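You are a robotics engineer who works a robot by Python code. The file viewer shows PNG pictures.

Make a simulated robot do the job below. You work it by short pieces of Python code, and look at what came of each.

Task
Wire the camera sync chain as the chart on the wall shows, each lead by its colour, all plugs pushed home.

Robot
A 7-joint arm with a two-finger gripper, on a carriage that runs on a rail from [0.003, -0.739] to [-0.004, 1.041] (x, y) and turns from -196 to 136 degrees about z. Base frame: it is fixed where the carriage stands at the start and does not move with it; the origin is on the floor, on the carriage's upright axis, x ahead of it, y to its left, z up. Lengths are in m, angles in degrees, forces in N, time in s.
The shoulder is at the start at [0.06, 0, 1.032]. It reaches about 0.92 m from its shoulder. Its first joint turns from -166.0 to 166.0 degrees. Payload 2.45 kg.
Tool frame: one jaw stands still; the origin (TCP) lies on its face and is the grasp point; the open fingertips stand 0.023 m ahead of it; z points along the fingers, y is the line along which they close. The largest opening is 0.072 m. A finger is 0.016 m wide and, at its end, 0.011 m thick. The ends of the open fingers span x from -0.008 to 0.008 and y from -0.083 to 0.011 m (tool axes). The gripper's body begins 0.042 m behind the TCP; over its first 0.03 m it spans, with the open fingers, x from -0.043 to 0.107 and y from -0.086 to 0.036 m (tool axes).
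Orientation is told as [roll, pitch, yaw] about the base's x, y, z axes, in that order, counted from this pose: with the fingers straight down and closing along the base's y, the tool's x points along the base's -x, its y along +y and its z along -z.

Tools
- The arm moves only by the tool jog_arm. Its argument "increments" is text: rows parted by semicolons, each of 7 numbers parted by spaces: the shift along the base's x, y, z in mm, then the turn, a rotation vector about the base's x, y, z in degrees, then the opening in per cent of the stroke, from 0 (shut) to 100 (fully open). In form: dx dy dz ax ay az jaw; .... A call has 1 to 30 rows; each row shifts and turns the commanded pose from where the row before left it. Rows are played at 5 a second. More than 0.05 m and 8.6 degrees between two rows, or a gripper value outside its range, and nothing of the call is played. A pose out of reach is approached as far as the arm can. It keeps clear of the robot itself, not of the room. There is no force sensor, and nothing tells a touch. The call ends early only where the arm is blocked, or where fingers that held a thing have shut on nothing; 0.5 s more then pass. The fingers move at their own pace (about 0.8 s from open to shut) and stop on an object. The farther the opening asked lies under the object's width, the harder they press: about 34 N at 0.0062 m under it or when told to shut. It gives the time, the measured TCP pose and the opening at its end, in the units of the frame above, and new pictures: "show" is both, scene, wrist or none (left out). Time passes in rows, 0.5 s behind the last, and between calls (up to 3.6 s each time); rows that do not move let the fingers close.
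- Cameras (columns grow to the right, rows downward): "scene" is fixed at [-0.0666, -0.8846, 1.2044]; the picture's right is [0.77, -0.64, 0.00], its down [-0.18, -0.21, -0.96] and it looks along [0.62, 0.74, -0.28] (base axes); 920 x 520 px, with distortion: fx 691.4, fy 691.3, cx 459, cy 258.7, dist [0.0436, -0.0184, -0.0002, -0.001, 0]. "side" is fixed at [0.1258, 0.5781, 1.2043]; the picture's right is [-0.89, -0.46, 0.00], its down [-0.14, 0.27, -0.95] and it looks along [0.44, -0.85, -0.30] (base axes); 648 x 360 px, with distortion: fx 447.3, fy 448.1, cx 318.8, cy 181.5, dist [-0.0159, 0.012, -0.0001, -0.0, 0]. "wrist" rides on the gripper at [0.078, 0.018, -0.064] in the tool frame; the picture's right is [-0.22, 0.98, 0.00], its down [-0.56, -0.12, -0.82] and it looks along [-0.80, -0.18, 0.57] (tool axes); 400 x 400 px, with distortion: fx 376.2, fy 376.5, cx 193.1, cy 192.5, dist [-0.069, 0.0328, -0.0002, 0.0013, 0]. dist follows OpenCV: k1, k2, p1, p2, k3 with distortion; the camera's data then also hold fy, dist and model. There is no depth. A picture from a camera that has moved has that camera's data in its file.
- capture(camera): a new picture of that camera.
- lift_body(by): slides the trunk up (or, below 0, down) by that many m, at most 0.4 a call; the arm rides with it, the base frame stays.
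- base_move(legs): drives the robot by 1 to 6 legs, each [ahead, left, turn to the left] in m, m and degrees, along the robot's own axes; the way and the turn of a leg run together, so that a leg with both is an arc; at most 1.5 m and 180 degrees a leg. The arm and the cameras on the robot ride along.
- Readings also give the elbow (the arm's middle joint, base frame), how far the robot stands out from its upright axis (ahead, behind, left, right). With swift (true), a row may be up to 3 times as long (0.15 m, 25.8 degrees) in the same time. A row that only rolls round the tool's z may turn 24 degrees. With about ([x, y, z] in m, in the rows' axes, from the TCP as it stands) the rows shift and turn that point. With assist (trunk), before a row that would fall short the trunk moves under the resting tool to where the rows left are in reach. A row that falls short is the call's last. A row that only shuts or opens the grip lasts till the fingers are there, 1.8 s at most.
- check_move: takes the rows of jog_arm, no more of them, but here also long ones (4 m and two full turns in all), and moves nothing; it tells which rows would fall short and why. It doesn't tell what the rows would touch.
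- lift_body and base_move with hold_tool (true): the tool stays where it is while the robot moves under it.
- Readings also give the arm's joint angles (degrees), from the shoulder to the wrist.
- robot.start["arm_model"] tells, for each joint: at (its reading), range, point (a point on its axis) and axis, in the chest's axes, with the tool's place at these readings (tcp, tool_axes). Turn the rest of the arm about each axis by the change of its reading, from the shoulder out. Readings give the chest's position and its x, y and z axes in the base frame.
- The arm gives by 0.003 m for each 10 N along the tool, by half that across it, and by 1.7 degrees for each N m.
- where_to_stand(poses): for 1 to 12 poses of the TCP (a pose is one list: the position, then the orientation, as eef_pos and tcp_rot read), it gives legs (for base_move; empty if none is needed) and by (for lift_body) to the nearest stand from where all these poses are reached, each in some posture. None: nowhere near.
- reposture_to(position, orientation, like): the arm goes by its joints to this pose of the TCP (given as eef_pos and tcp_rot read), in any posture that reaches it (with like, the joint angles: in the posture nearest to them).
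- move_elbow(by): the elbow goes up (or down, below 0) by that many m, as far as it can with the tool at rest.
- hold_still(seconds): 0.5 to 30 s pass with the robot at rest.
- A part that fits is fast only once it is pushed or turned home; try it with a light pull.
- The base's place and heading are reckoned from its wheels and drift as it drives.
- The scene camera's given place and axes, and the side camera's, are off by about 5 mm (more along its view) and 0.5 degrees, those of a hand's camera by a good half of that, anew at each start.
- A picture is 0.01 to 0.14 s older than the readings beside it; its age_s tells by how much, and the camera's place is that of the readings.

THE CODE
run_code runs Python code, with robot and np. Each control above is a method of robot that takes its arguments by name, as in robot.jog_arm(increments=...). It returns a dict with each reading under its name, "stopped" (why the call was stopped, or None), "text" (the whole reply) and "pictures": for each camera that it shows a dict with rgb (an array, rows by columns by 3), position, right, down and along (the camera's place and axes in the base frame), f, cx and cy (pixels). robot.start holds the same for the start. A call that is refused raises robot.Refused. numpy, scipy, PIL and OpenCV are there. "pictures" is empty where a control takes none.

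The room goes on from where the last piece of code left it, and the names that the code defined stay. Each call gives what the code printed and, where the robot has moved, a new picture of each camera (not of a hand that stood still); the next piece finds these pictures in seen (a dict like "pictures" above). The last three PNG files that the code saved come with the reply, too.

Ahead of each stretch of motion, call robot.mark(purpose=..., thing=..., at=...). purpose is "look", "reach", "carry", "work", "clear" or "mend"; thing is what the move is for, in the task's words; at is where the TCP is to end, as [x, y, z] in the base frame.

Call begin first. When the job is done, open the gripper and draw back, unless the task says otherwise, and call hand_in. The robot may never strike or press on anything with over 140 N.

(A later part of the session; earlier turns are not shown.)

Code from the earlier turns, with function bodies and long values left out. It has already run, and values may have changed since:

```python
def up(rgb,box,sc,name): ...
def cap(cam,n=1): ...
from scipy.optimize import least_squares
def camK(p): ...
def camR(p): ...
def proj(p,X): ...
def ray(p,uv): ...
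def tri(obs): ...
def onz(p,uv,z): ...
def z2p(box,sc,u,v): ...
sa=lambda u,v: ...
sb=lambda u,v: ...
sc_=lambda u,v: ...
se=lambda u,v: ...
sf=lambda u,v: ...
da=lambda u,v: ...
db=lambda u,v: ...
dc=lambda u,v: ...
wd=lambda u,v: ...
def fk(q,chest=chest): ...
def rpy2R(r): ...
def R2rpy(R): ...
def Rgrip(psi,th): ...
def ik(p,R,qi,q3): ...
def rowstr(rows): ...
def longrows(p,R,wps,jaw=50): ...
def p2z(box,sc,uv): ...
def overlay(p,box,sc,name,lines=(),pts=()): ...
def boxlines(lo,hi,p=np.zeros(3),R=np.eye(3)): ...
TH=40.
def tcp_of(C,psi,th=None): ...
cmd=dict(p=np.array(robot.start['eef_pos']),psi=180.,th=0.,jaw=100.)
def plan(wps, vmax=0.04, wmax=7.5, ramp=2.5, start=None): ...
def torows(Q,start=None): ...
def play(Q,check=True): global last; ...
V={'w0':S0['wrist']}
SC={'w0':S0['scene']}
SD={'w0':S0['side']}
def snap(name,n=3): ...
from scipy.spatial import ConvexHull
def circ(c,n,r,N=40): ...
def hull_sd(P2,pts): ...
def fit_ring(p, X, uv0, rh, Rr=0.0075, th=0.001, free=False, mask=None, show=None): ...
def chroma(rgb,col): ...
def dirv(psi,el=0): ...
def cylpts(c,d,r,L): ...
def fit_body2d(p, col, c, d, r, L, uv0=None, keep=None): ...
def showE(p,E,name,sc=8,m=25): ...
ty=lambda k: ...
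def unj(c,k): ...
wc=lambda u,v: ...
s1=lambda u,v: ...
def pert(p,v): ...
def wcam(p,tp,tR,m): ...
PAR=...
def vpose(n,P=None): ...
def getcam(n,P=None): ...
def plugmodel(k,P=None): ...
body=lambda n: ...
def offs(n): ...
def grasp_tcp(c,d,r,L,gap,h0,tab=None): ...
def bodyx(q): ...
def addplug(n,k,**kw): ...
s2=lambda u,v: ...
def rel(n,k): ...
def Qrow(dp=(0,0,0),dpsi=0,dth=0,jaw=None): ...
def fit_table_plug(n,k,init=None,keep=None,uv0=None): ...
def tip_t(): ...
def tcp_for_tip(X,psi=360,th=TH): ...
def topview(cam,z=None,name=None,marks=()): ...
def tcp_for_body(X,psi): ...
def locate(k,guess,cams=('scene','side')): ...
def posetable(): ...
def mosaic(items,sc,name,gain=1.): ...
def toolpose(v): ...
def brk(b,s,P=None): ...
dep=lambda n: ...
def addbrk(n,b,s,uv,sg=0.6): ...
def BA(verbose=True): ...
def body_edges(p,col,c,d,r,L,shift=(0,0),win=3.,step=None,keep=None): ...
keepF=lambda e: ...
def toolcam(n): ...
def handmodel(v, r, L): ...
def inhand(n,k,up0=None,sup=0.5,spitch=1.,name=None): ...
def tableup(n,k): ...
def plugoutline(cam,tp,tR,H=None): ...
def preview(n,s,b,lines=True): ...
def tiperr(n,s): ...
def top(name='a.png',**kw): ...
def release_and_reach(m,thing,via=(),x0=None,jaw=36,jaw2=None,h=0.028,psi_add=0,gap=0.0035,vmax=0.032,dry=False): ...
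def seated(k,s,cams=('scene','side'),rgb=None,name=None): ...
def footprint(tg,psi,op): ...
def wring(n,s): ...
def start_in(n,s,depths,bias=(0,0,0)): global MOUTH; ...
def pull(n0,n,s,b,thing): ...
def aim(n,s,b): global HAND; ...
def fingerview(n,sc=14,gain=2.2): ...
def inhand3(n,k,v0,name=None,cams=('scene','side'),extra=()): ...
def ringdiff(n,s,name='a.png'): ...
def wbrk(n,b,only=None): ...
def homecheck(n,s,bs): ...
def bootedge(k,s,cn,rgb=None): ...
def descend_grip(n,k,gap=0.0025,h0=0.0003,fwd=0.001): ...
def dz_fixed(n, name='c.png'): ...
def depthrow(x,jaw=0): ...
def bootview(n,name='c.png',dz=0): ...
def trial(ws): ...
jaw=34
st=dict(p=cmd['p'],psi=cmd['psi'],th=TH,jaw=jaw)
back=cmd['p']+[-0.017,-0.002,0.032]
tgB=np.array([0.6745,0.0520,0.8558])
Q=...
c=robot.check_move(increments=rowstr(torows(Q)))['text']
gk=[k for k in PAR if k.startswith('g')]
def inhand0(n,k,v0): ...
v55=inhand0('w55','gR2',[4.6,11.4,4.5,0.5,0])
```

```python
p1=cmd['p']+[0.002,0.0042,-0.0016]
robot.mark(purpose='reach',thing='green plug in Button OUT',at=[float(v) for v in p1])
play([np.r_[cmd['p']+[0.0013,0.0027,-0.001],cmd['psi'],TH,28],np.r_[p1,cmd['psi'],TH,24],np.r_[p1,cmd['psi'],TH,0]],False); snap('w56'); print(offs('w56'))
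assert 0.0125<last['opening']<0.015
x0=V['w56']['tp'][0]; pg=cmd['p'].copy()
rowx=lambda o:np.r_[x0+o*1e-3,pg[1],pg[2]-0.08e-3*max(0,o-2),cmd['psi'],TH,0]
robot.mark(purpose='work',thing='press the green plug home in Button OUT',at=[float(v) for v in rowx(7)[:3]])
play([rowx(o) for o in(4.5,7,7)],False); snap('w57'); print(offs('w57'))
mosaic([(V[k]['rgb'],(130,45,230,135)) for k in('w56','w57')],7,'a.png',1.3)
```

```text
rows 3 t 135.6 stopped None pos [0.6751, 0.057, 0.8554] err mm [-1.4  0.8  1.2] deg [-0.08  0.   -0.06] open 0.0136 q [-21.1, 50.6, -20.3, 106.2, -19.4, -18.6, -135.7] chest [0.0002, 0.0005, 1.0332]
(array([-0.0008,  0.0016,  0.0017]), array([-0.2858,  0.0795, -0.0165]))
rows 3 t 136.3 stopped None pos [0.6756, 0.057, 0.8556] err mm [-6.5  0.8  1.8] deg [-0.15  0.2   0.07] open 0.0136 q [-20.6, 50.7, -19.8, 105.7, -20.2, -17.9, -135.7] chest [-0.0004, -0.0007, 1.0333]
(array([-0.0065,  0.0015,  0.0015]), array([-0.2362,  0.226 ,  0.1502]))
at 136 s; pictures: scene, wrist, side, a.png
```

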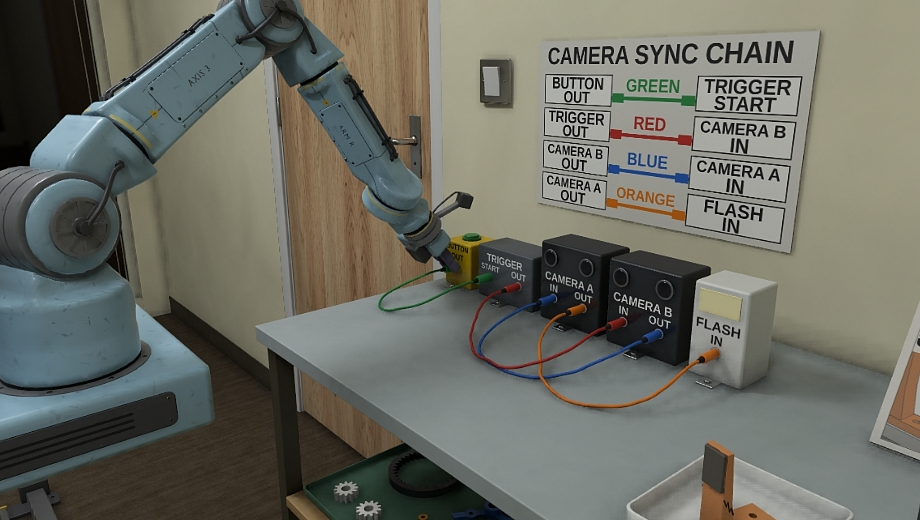

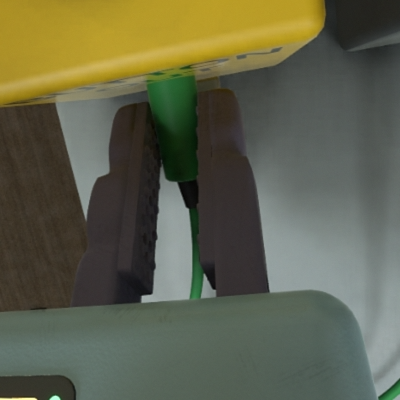

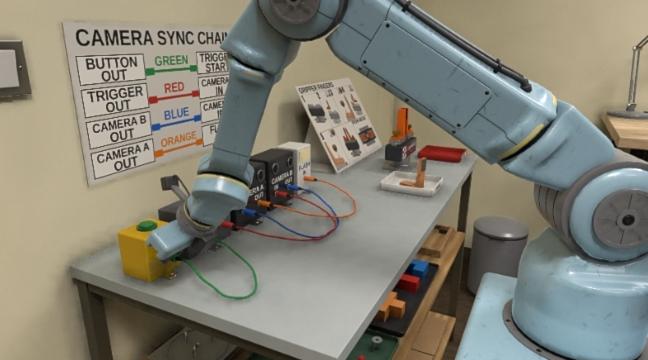

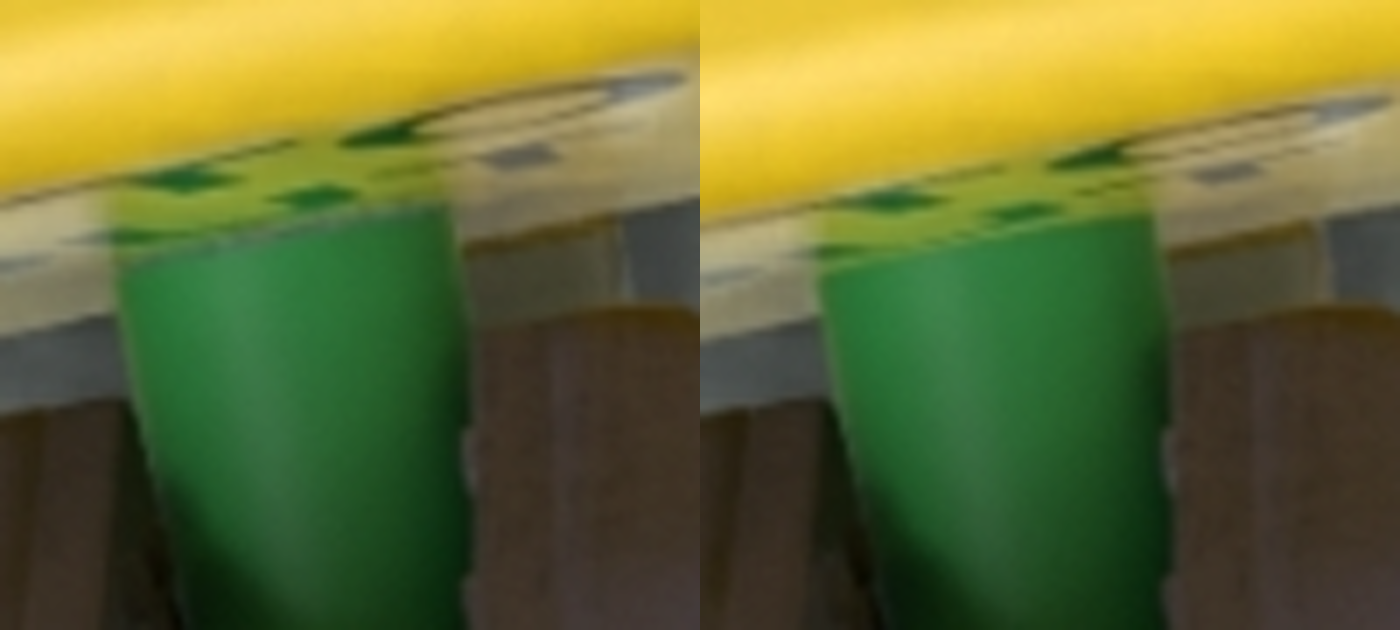

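```python
robot.mark(purpose='work',thing='light pull on the green plug in Button OUT',at=[float(v) for v in rowx(-0.2)[:3]])
qa=rowx(1.5); qb=rowx(-0.2); qa[2]+=0.0004; qb[2]+=0.0006
play([qa,qb],False); snap('w58'); print(offs('w58'))
mosaic([(V[k]['rgb'],(130,45,230,135)) for k in('w57','w58')],7,'a.png',1.3)
mosaic([(V[k]['rgb'],(135,55,215,105)) for k in('w16','w17')],10,'b.png',1.5)
```

```text
rows 2 t 136.9 stopped None pos [0.6755, 0.0571, 0.8554] err mm [0.6 0.9 0.6] deg [-0.08  0.   -0.06] open 0.0136 q [-21.2, 50.6, -20.4, 106.2, -19.6, -18.7, -135.5] chest [0.0001, 0.0006, 1.0315]
(array([0.0009, 0.001 , 0.0004]), array([-0.1828, -0.0164,  0.0278]))
at 137 s; pictures: scene, wrist, side, a.png, b.png
```

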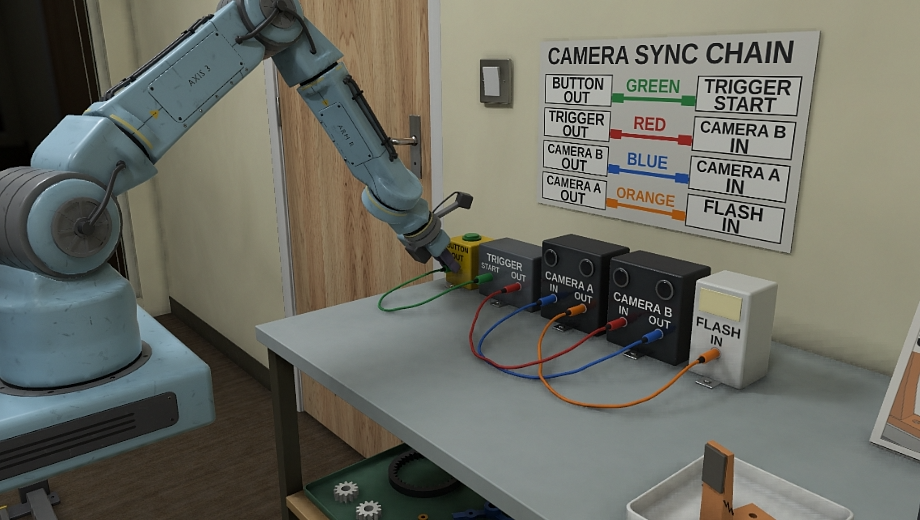

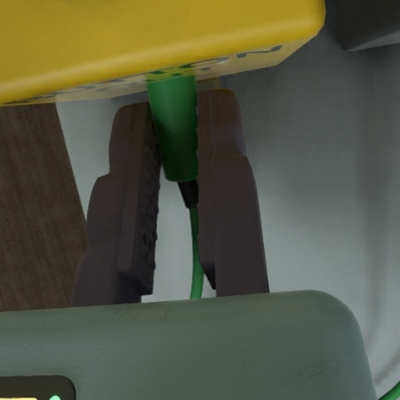

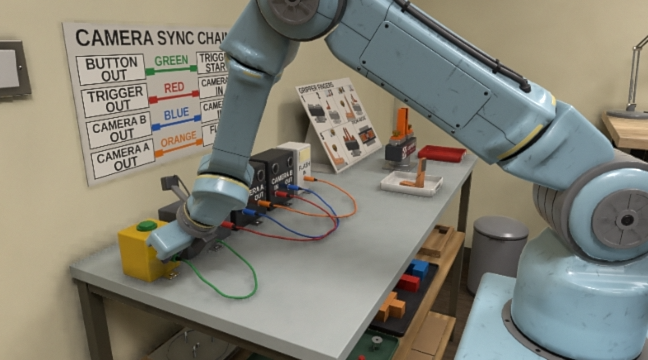

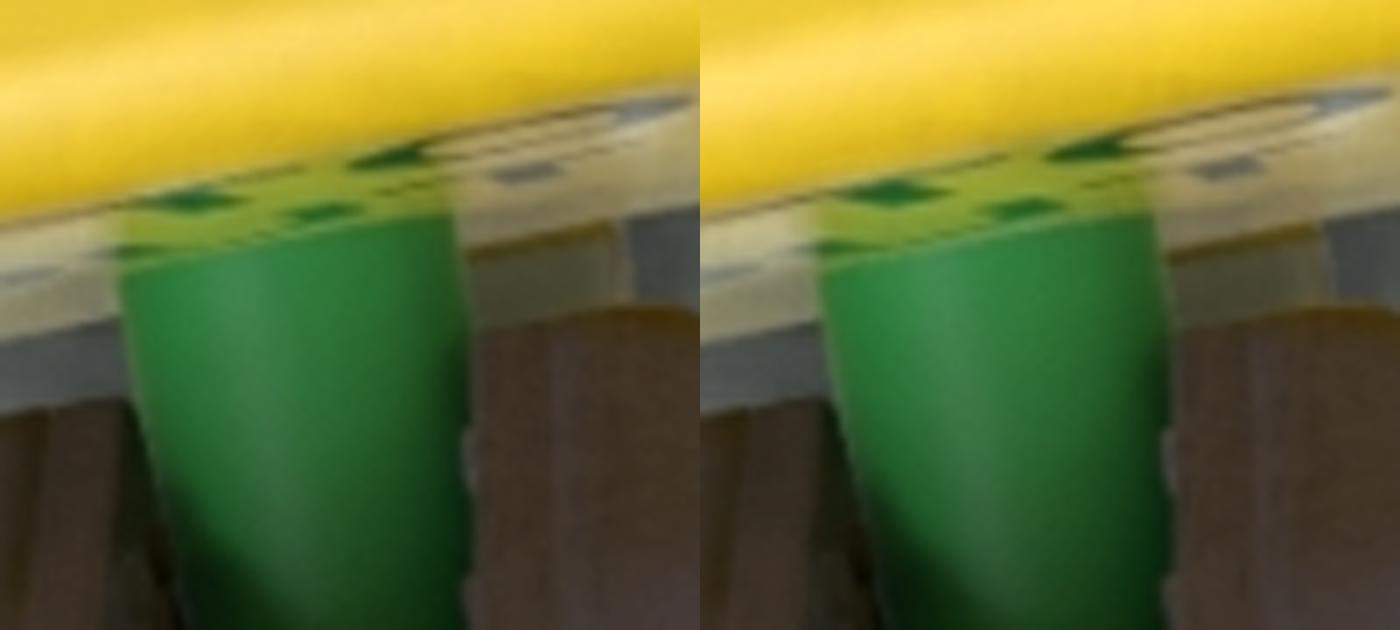

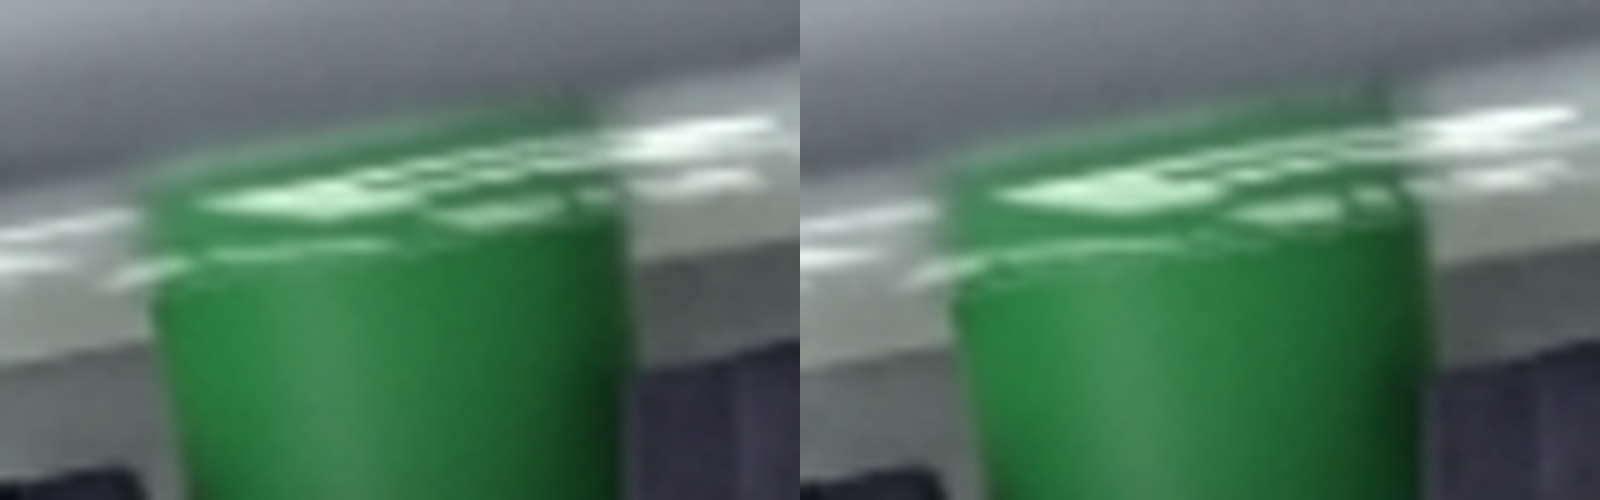

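```python
jaw=36; end=np.array([0.58,0.05,1.0])
st=dict(p=cmd['p'],psi=cmd['psi'],th=TH,jaw=jaw)
Q=plan([(cmd['p']+[-0.003,-0.0025,0.006],cmd['psi'],TH,jaw),(cmd['p']+[-0.02,-0.004,0.032],cmd['psi'],TH,50),(end,cmd['psi'],TH,100)],vmax=0.028,wmax=8,ramp=3.5,start=st)
c=robot.check_move(increments=rowstr(torows(Q)))['text']; print(c, np.round(Q,4))
if 'every row' in c:
    robot.mark(purpose='clear',thing='the wired sync chain',at=[float(v) for v in end])
    play([Qrow(jaw=jaw)],False); play(Q,False); snap('w59',6)
    overlay(SC['w59'],(365,215,785,420),4,'a.png',[]); overlay(SD['w59'],(110,130,360,310),6,'b.png',[])
```

```text
every row is in reach [[  0.6735   0.0545   0.8578 359.5     40.      36.    ]
 [  0.6678   0.053    0.8675 359.5     40.      38.4021]
 [  0.6573   0.0523   0.8832 359.5     40.      48.0731]
 [  0.6427   0.0516   0.9053 359.5     40.      58.9709]
 [  0.6281   0.0511   0.9274 359.5     40.      68.9838]
 [  0.6135   0.0507   0.9495 359.5     40.      78.6235]
 [  0.5988   0.0503   0.9716 359.5     40.      88.0539]
 [  0.5884   0.0501   0.9874 359.5     40.      94.7091]
 [  0.5821   0.05     0.9968 359.5     40.      98.6796]
 [  0.58     0.05     1.     359.5     40.     100.    ]]
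rows 1 t 137.5 stopped None pos [0.6741, 0.0564, 0.8546] err mm [-0.8  0.2 -0.2] deg [-0.08  0.   -0.06] open 0.0255 q [-21.2, 50.6, -20.6, 106.6, -19.4, -19.1, -135.5] chest [-0.0003, 0.0005, 1.0316]
rows 10 t 139.8 stopped None pos [0.5782, 0.0493, 1.0029] err mm [-1.8 -0.7  2.9] deg [-0.   0.  -0.1] open 0.0718 q [-25.5, 24.6, -22.7, 123.4, -28.4, -8.4, -137.6] chest [-0.0004, 0.0005, 1.0316]
at 140 s; pictures: scene, wrist, side, a.png, b.png
```

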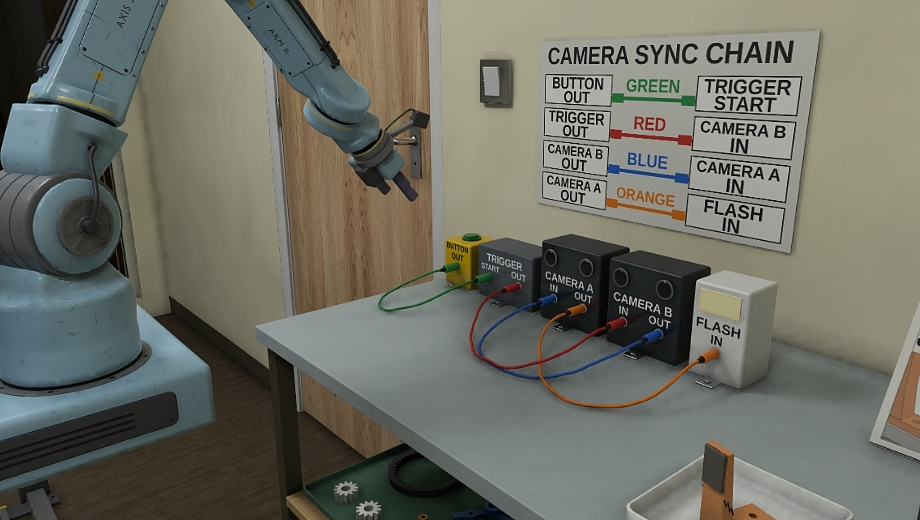

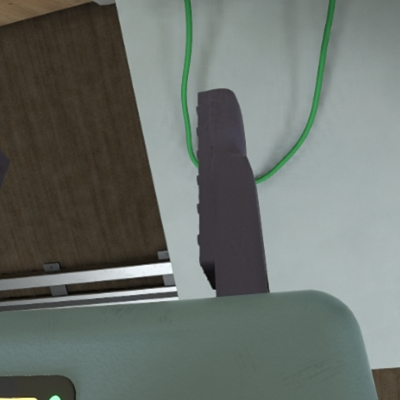

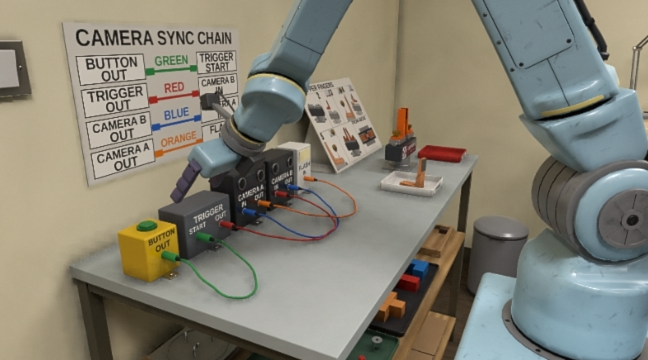

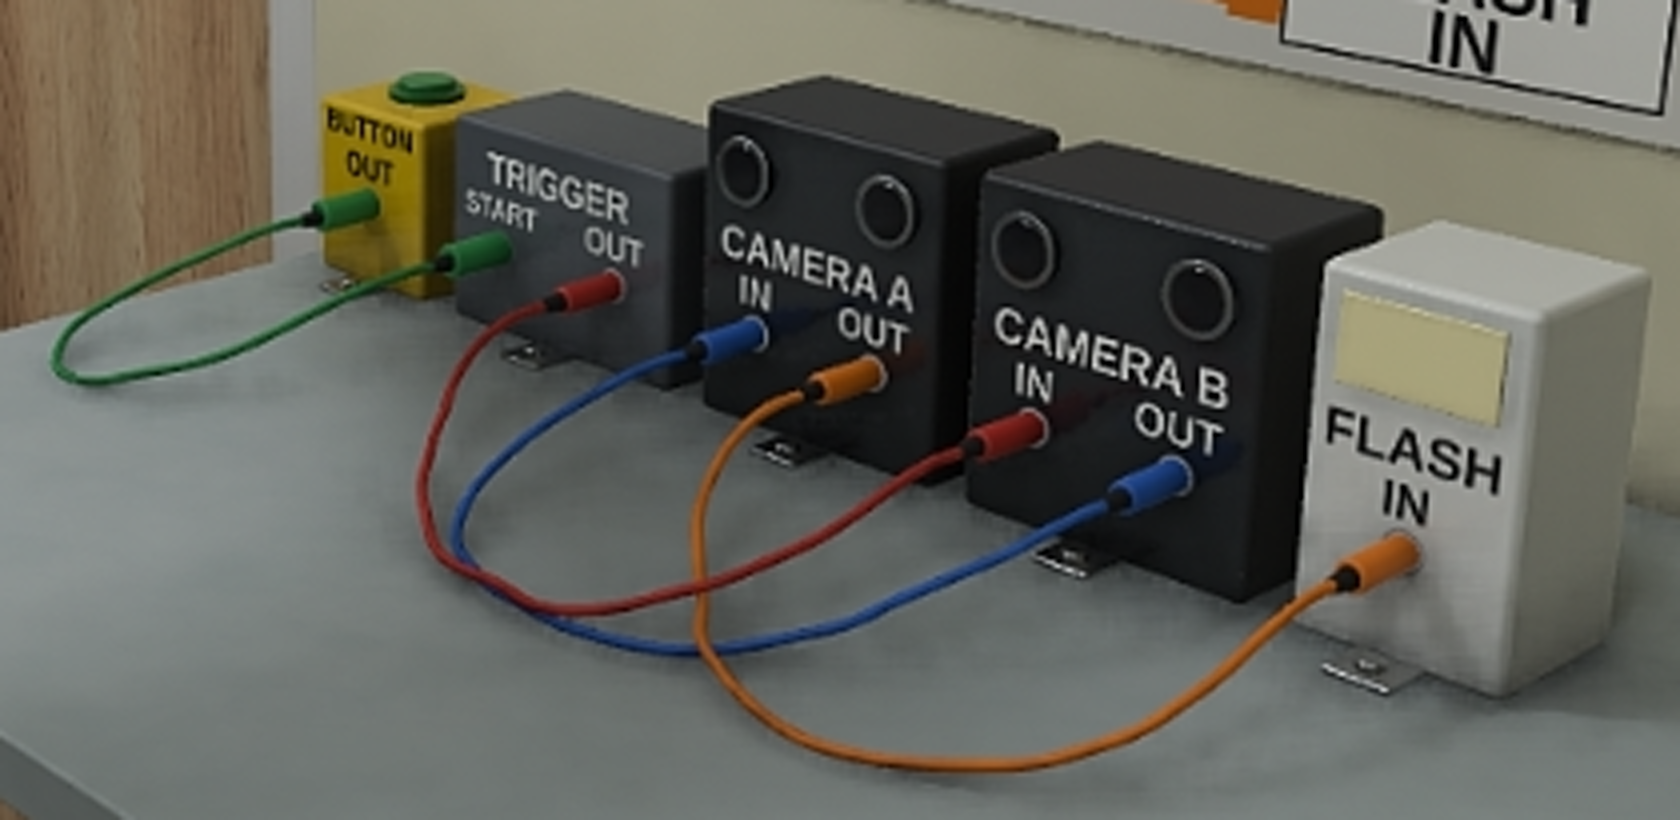

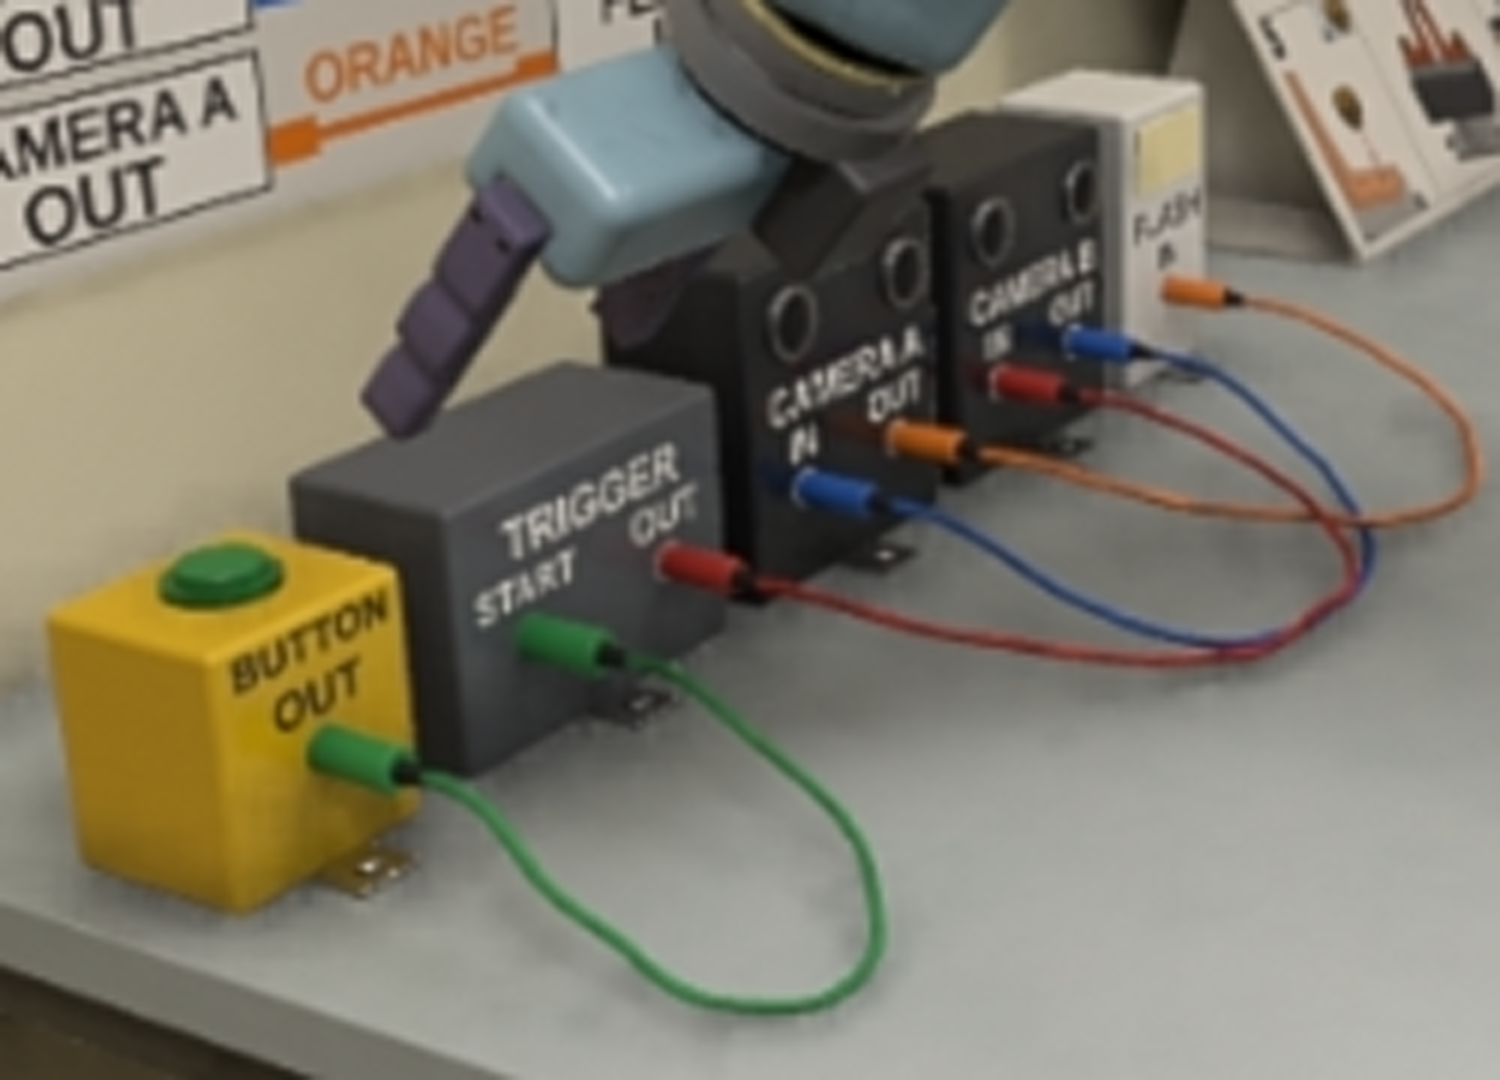

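```python
rgb=cap('scene',8)['rgb']
for k,s in(('g','BO'),('g','TS'),('r','TO'),('b','AI'),('o','AO'),('r','BI'),('b','BOu'),('o','FI')): print(s,k,bootedge(k,s,'scene',rgb), bootedge(k,s,'scene',SC['w49']['rgb']) if s!='TO' else '')
from PIL import Image
r0=robot.start['pictures']['scene']['rgb']
Image.fromarray(np.vstack([r0,rgb]).astype(np.uint8)).save('a.png')
c=getcam('scene'); T=[]
for s in('BO','TS','TO','AI','AO','BI','BOu','FI'):
    u,v=proj(c,(PAR[s]*1e-3+[-0.015,0,0])[None])[0]; u,v=int(u),int(v)
    T.append(np.array(Image.fromarray(rgb.astype(np.uint8)).crop((u-19,v-14,u+19,v+14)).resize((380,280),Image.BICUBIC)))
Image.fromarray(np.vstack([np.hstack(T[:4]),np.hstack(T[4:])])).save('b.png')
```

```text
BO g -0.36 0.0
TS g -0.56 -0.64
TO r -0.12 
AI b -0.0 0.05
AO o -0.25 -0.06
BI r 0.13 0.7
BOu b -0.75 -0.73
FI o -0.63 -0.62
at 140 s; pictures: a.png, b.png
```

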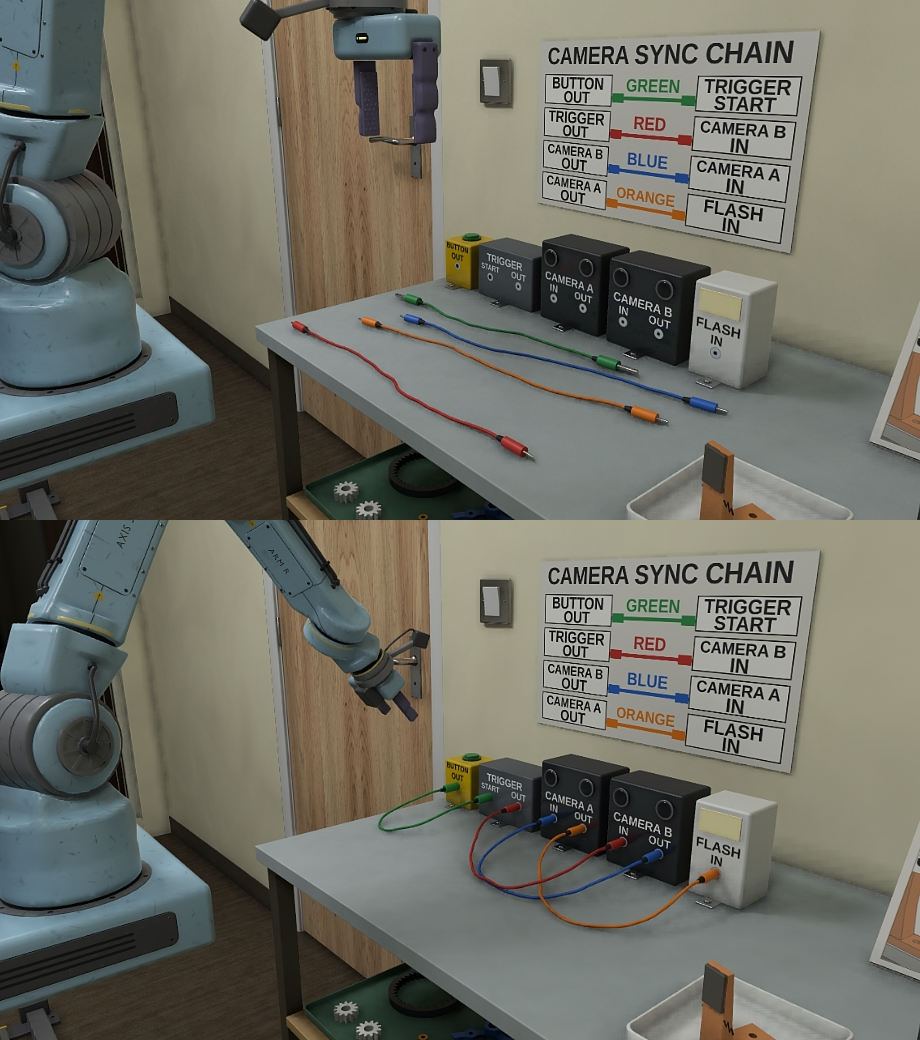

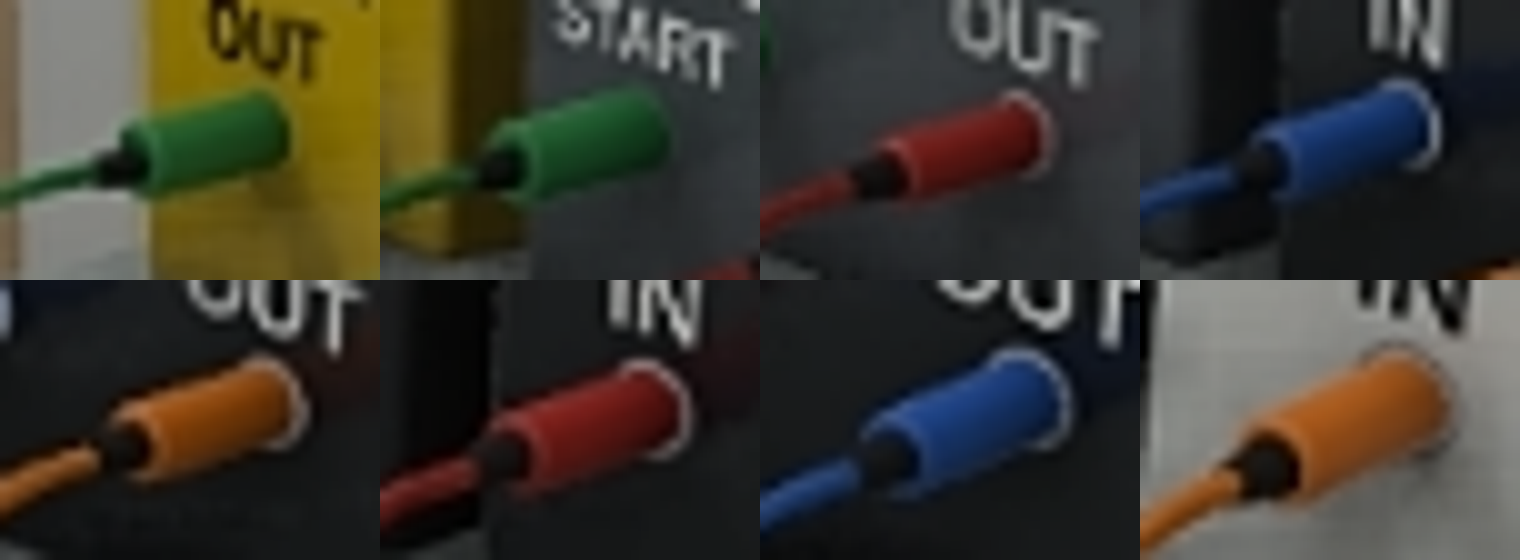

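```python
T=[]
sd=cap('side',8)['rgb']
for k,s in(('g','BO'),('g','TS'),('r','TO'),('b','AI'),('o','AO'),('r','BI'),('b','BOu'),('o','FI')):
    ks=[n for n in V if 'tp' in V[n] and abs(V[n]['tp'][1]+0.005-PAR[s][1]*1e-3)<0.006 and V[n]['tp'][0]>0.67 and V[n]['open']<0.016]
    print(s,ks,[round((V[n]['cmd']['p'][0]-V[n]['tp'][0])*1e3,1) for n in ks],[float(V[n]['tp'][0]) for n in ks],'side',bootedge(k,s,'side',sd))
    T.append(np.array(Image.fromarray(np.clip(V[ks[-1]]['rgb']*1.5,0,255).astype(np.uint8)).crop((135,50,215,110)).resize((440,330),Image.BICUBIC)))
Image.fromarray(np.vstack([np.hstack(T[:4]),np.hstack(T[4:])])).save('b.png')
```

```text
BO ['w10', 'w11', 'w56', 'w57', 'w58'] [np.float64(4.1), np.float64(-0.8), np.float64(1.4), np.float64(6.5), np.float64(-0.6)] [0.675, 0.6749, 0.6751, 0.6756, 0.6755] side -0.35
TS ['w16', 'w17'] [np.float64(3.4), np.float64(-1.4)] [0.6779, 0.6778] side -0.23
TO ['w53', 'w54'] [np.float64(6.5), np.float64(-0.5)] [0.6771, 0.6769] side -0.16
AI ['w22', 'w23'] [np.float64(4.4), np.float64(-0.7)] [0.68, 0.6799] side 0.07
AO ['w41', 'w42'] [np.float64(6.1), np.float64(-1.0)] [0.6793, 0.6792] side -0.48
BI ['w47', 'w48'] [np.float64(5.8), np.float64(-1.1)] [0.6814, 0.6811] side -0.13
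BOu ['w28', 'w29', 'w30'] [np.float64(3.9), np.float64(5.8), np.float64(-1.2)] [0.6764, 0.6765, 0.6763] side -0.33
FI ['w35', 'w36'] [np.float64(7.3), np.float64(-0.7)] [0.6787, 0.6785] side 0.62
at 140 s; pictures: b.png
```

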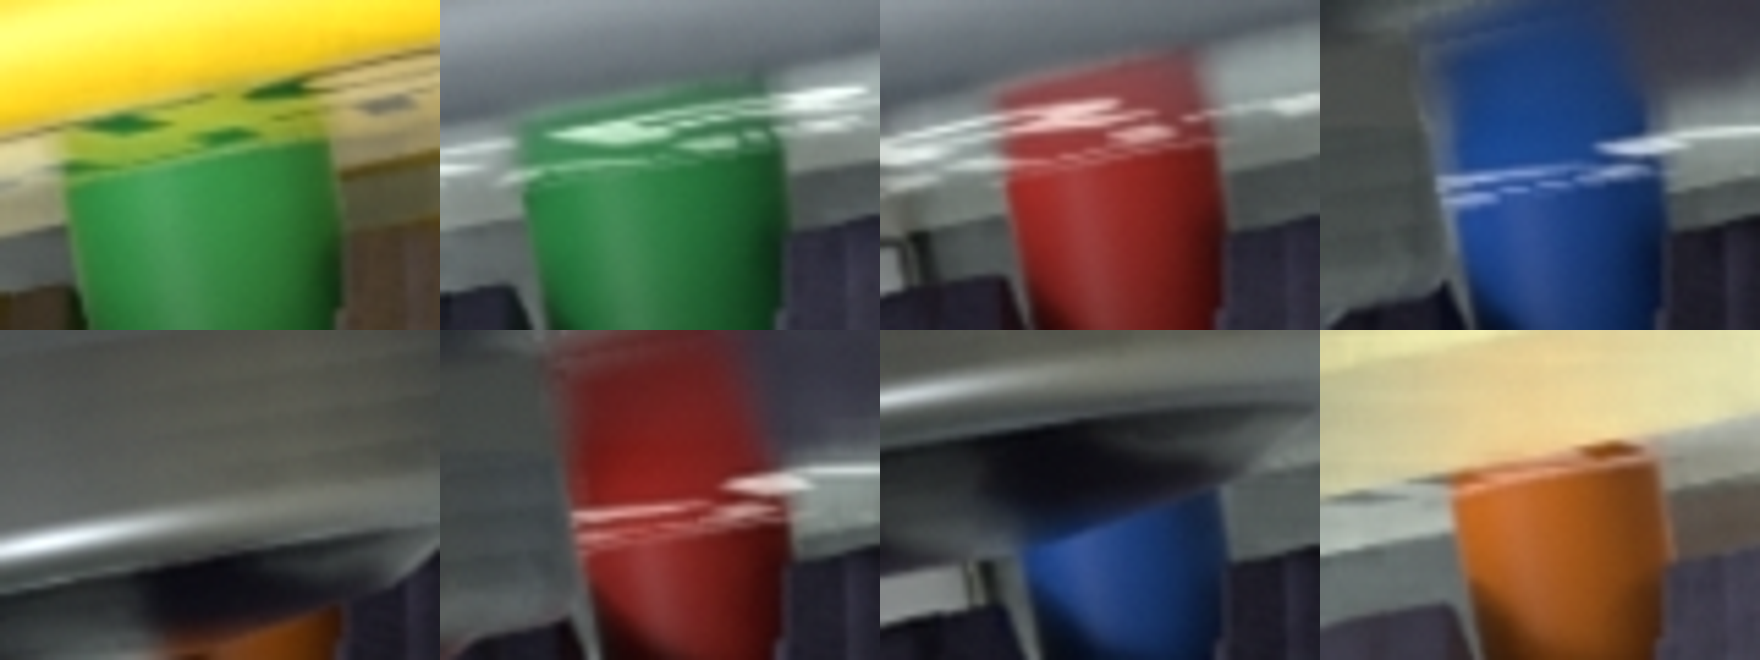

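Request:
hand_in()

```text
Handed in.
```

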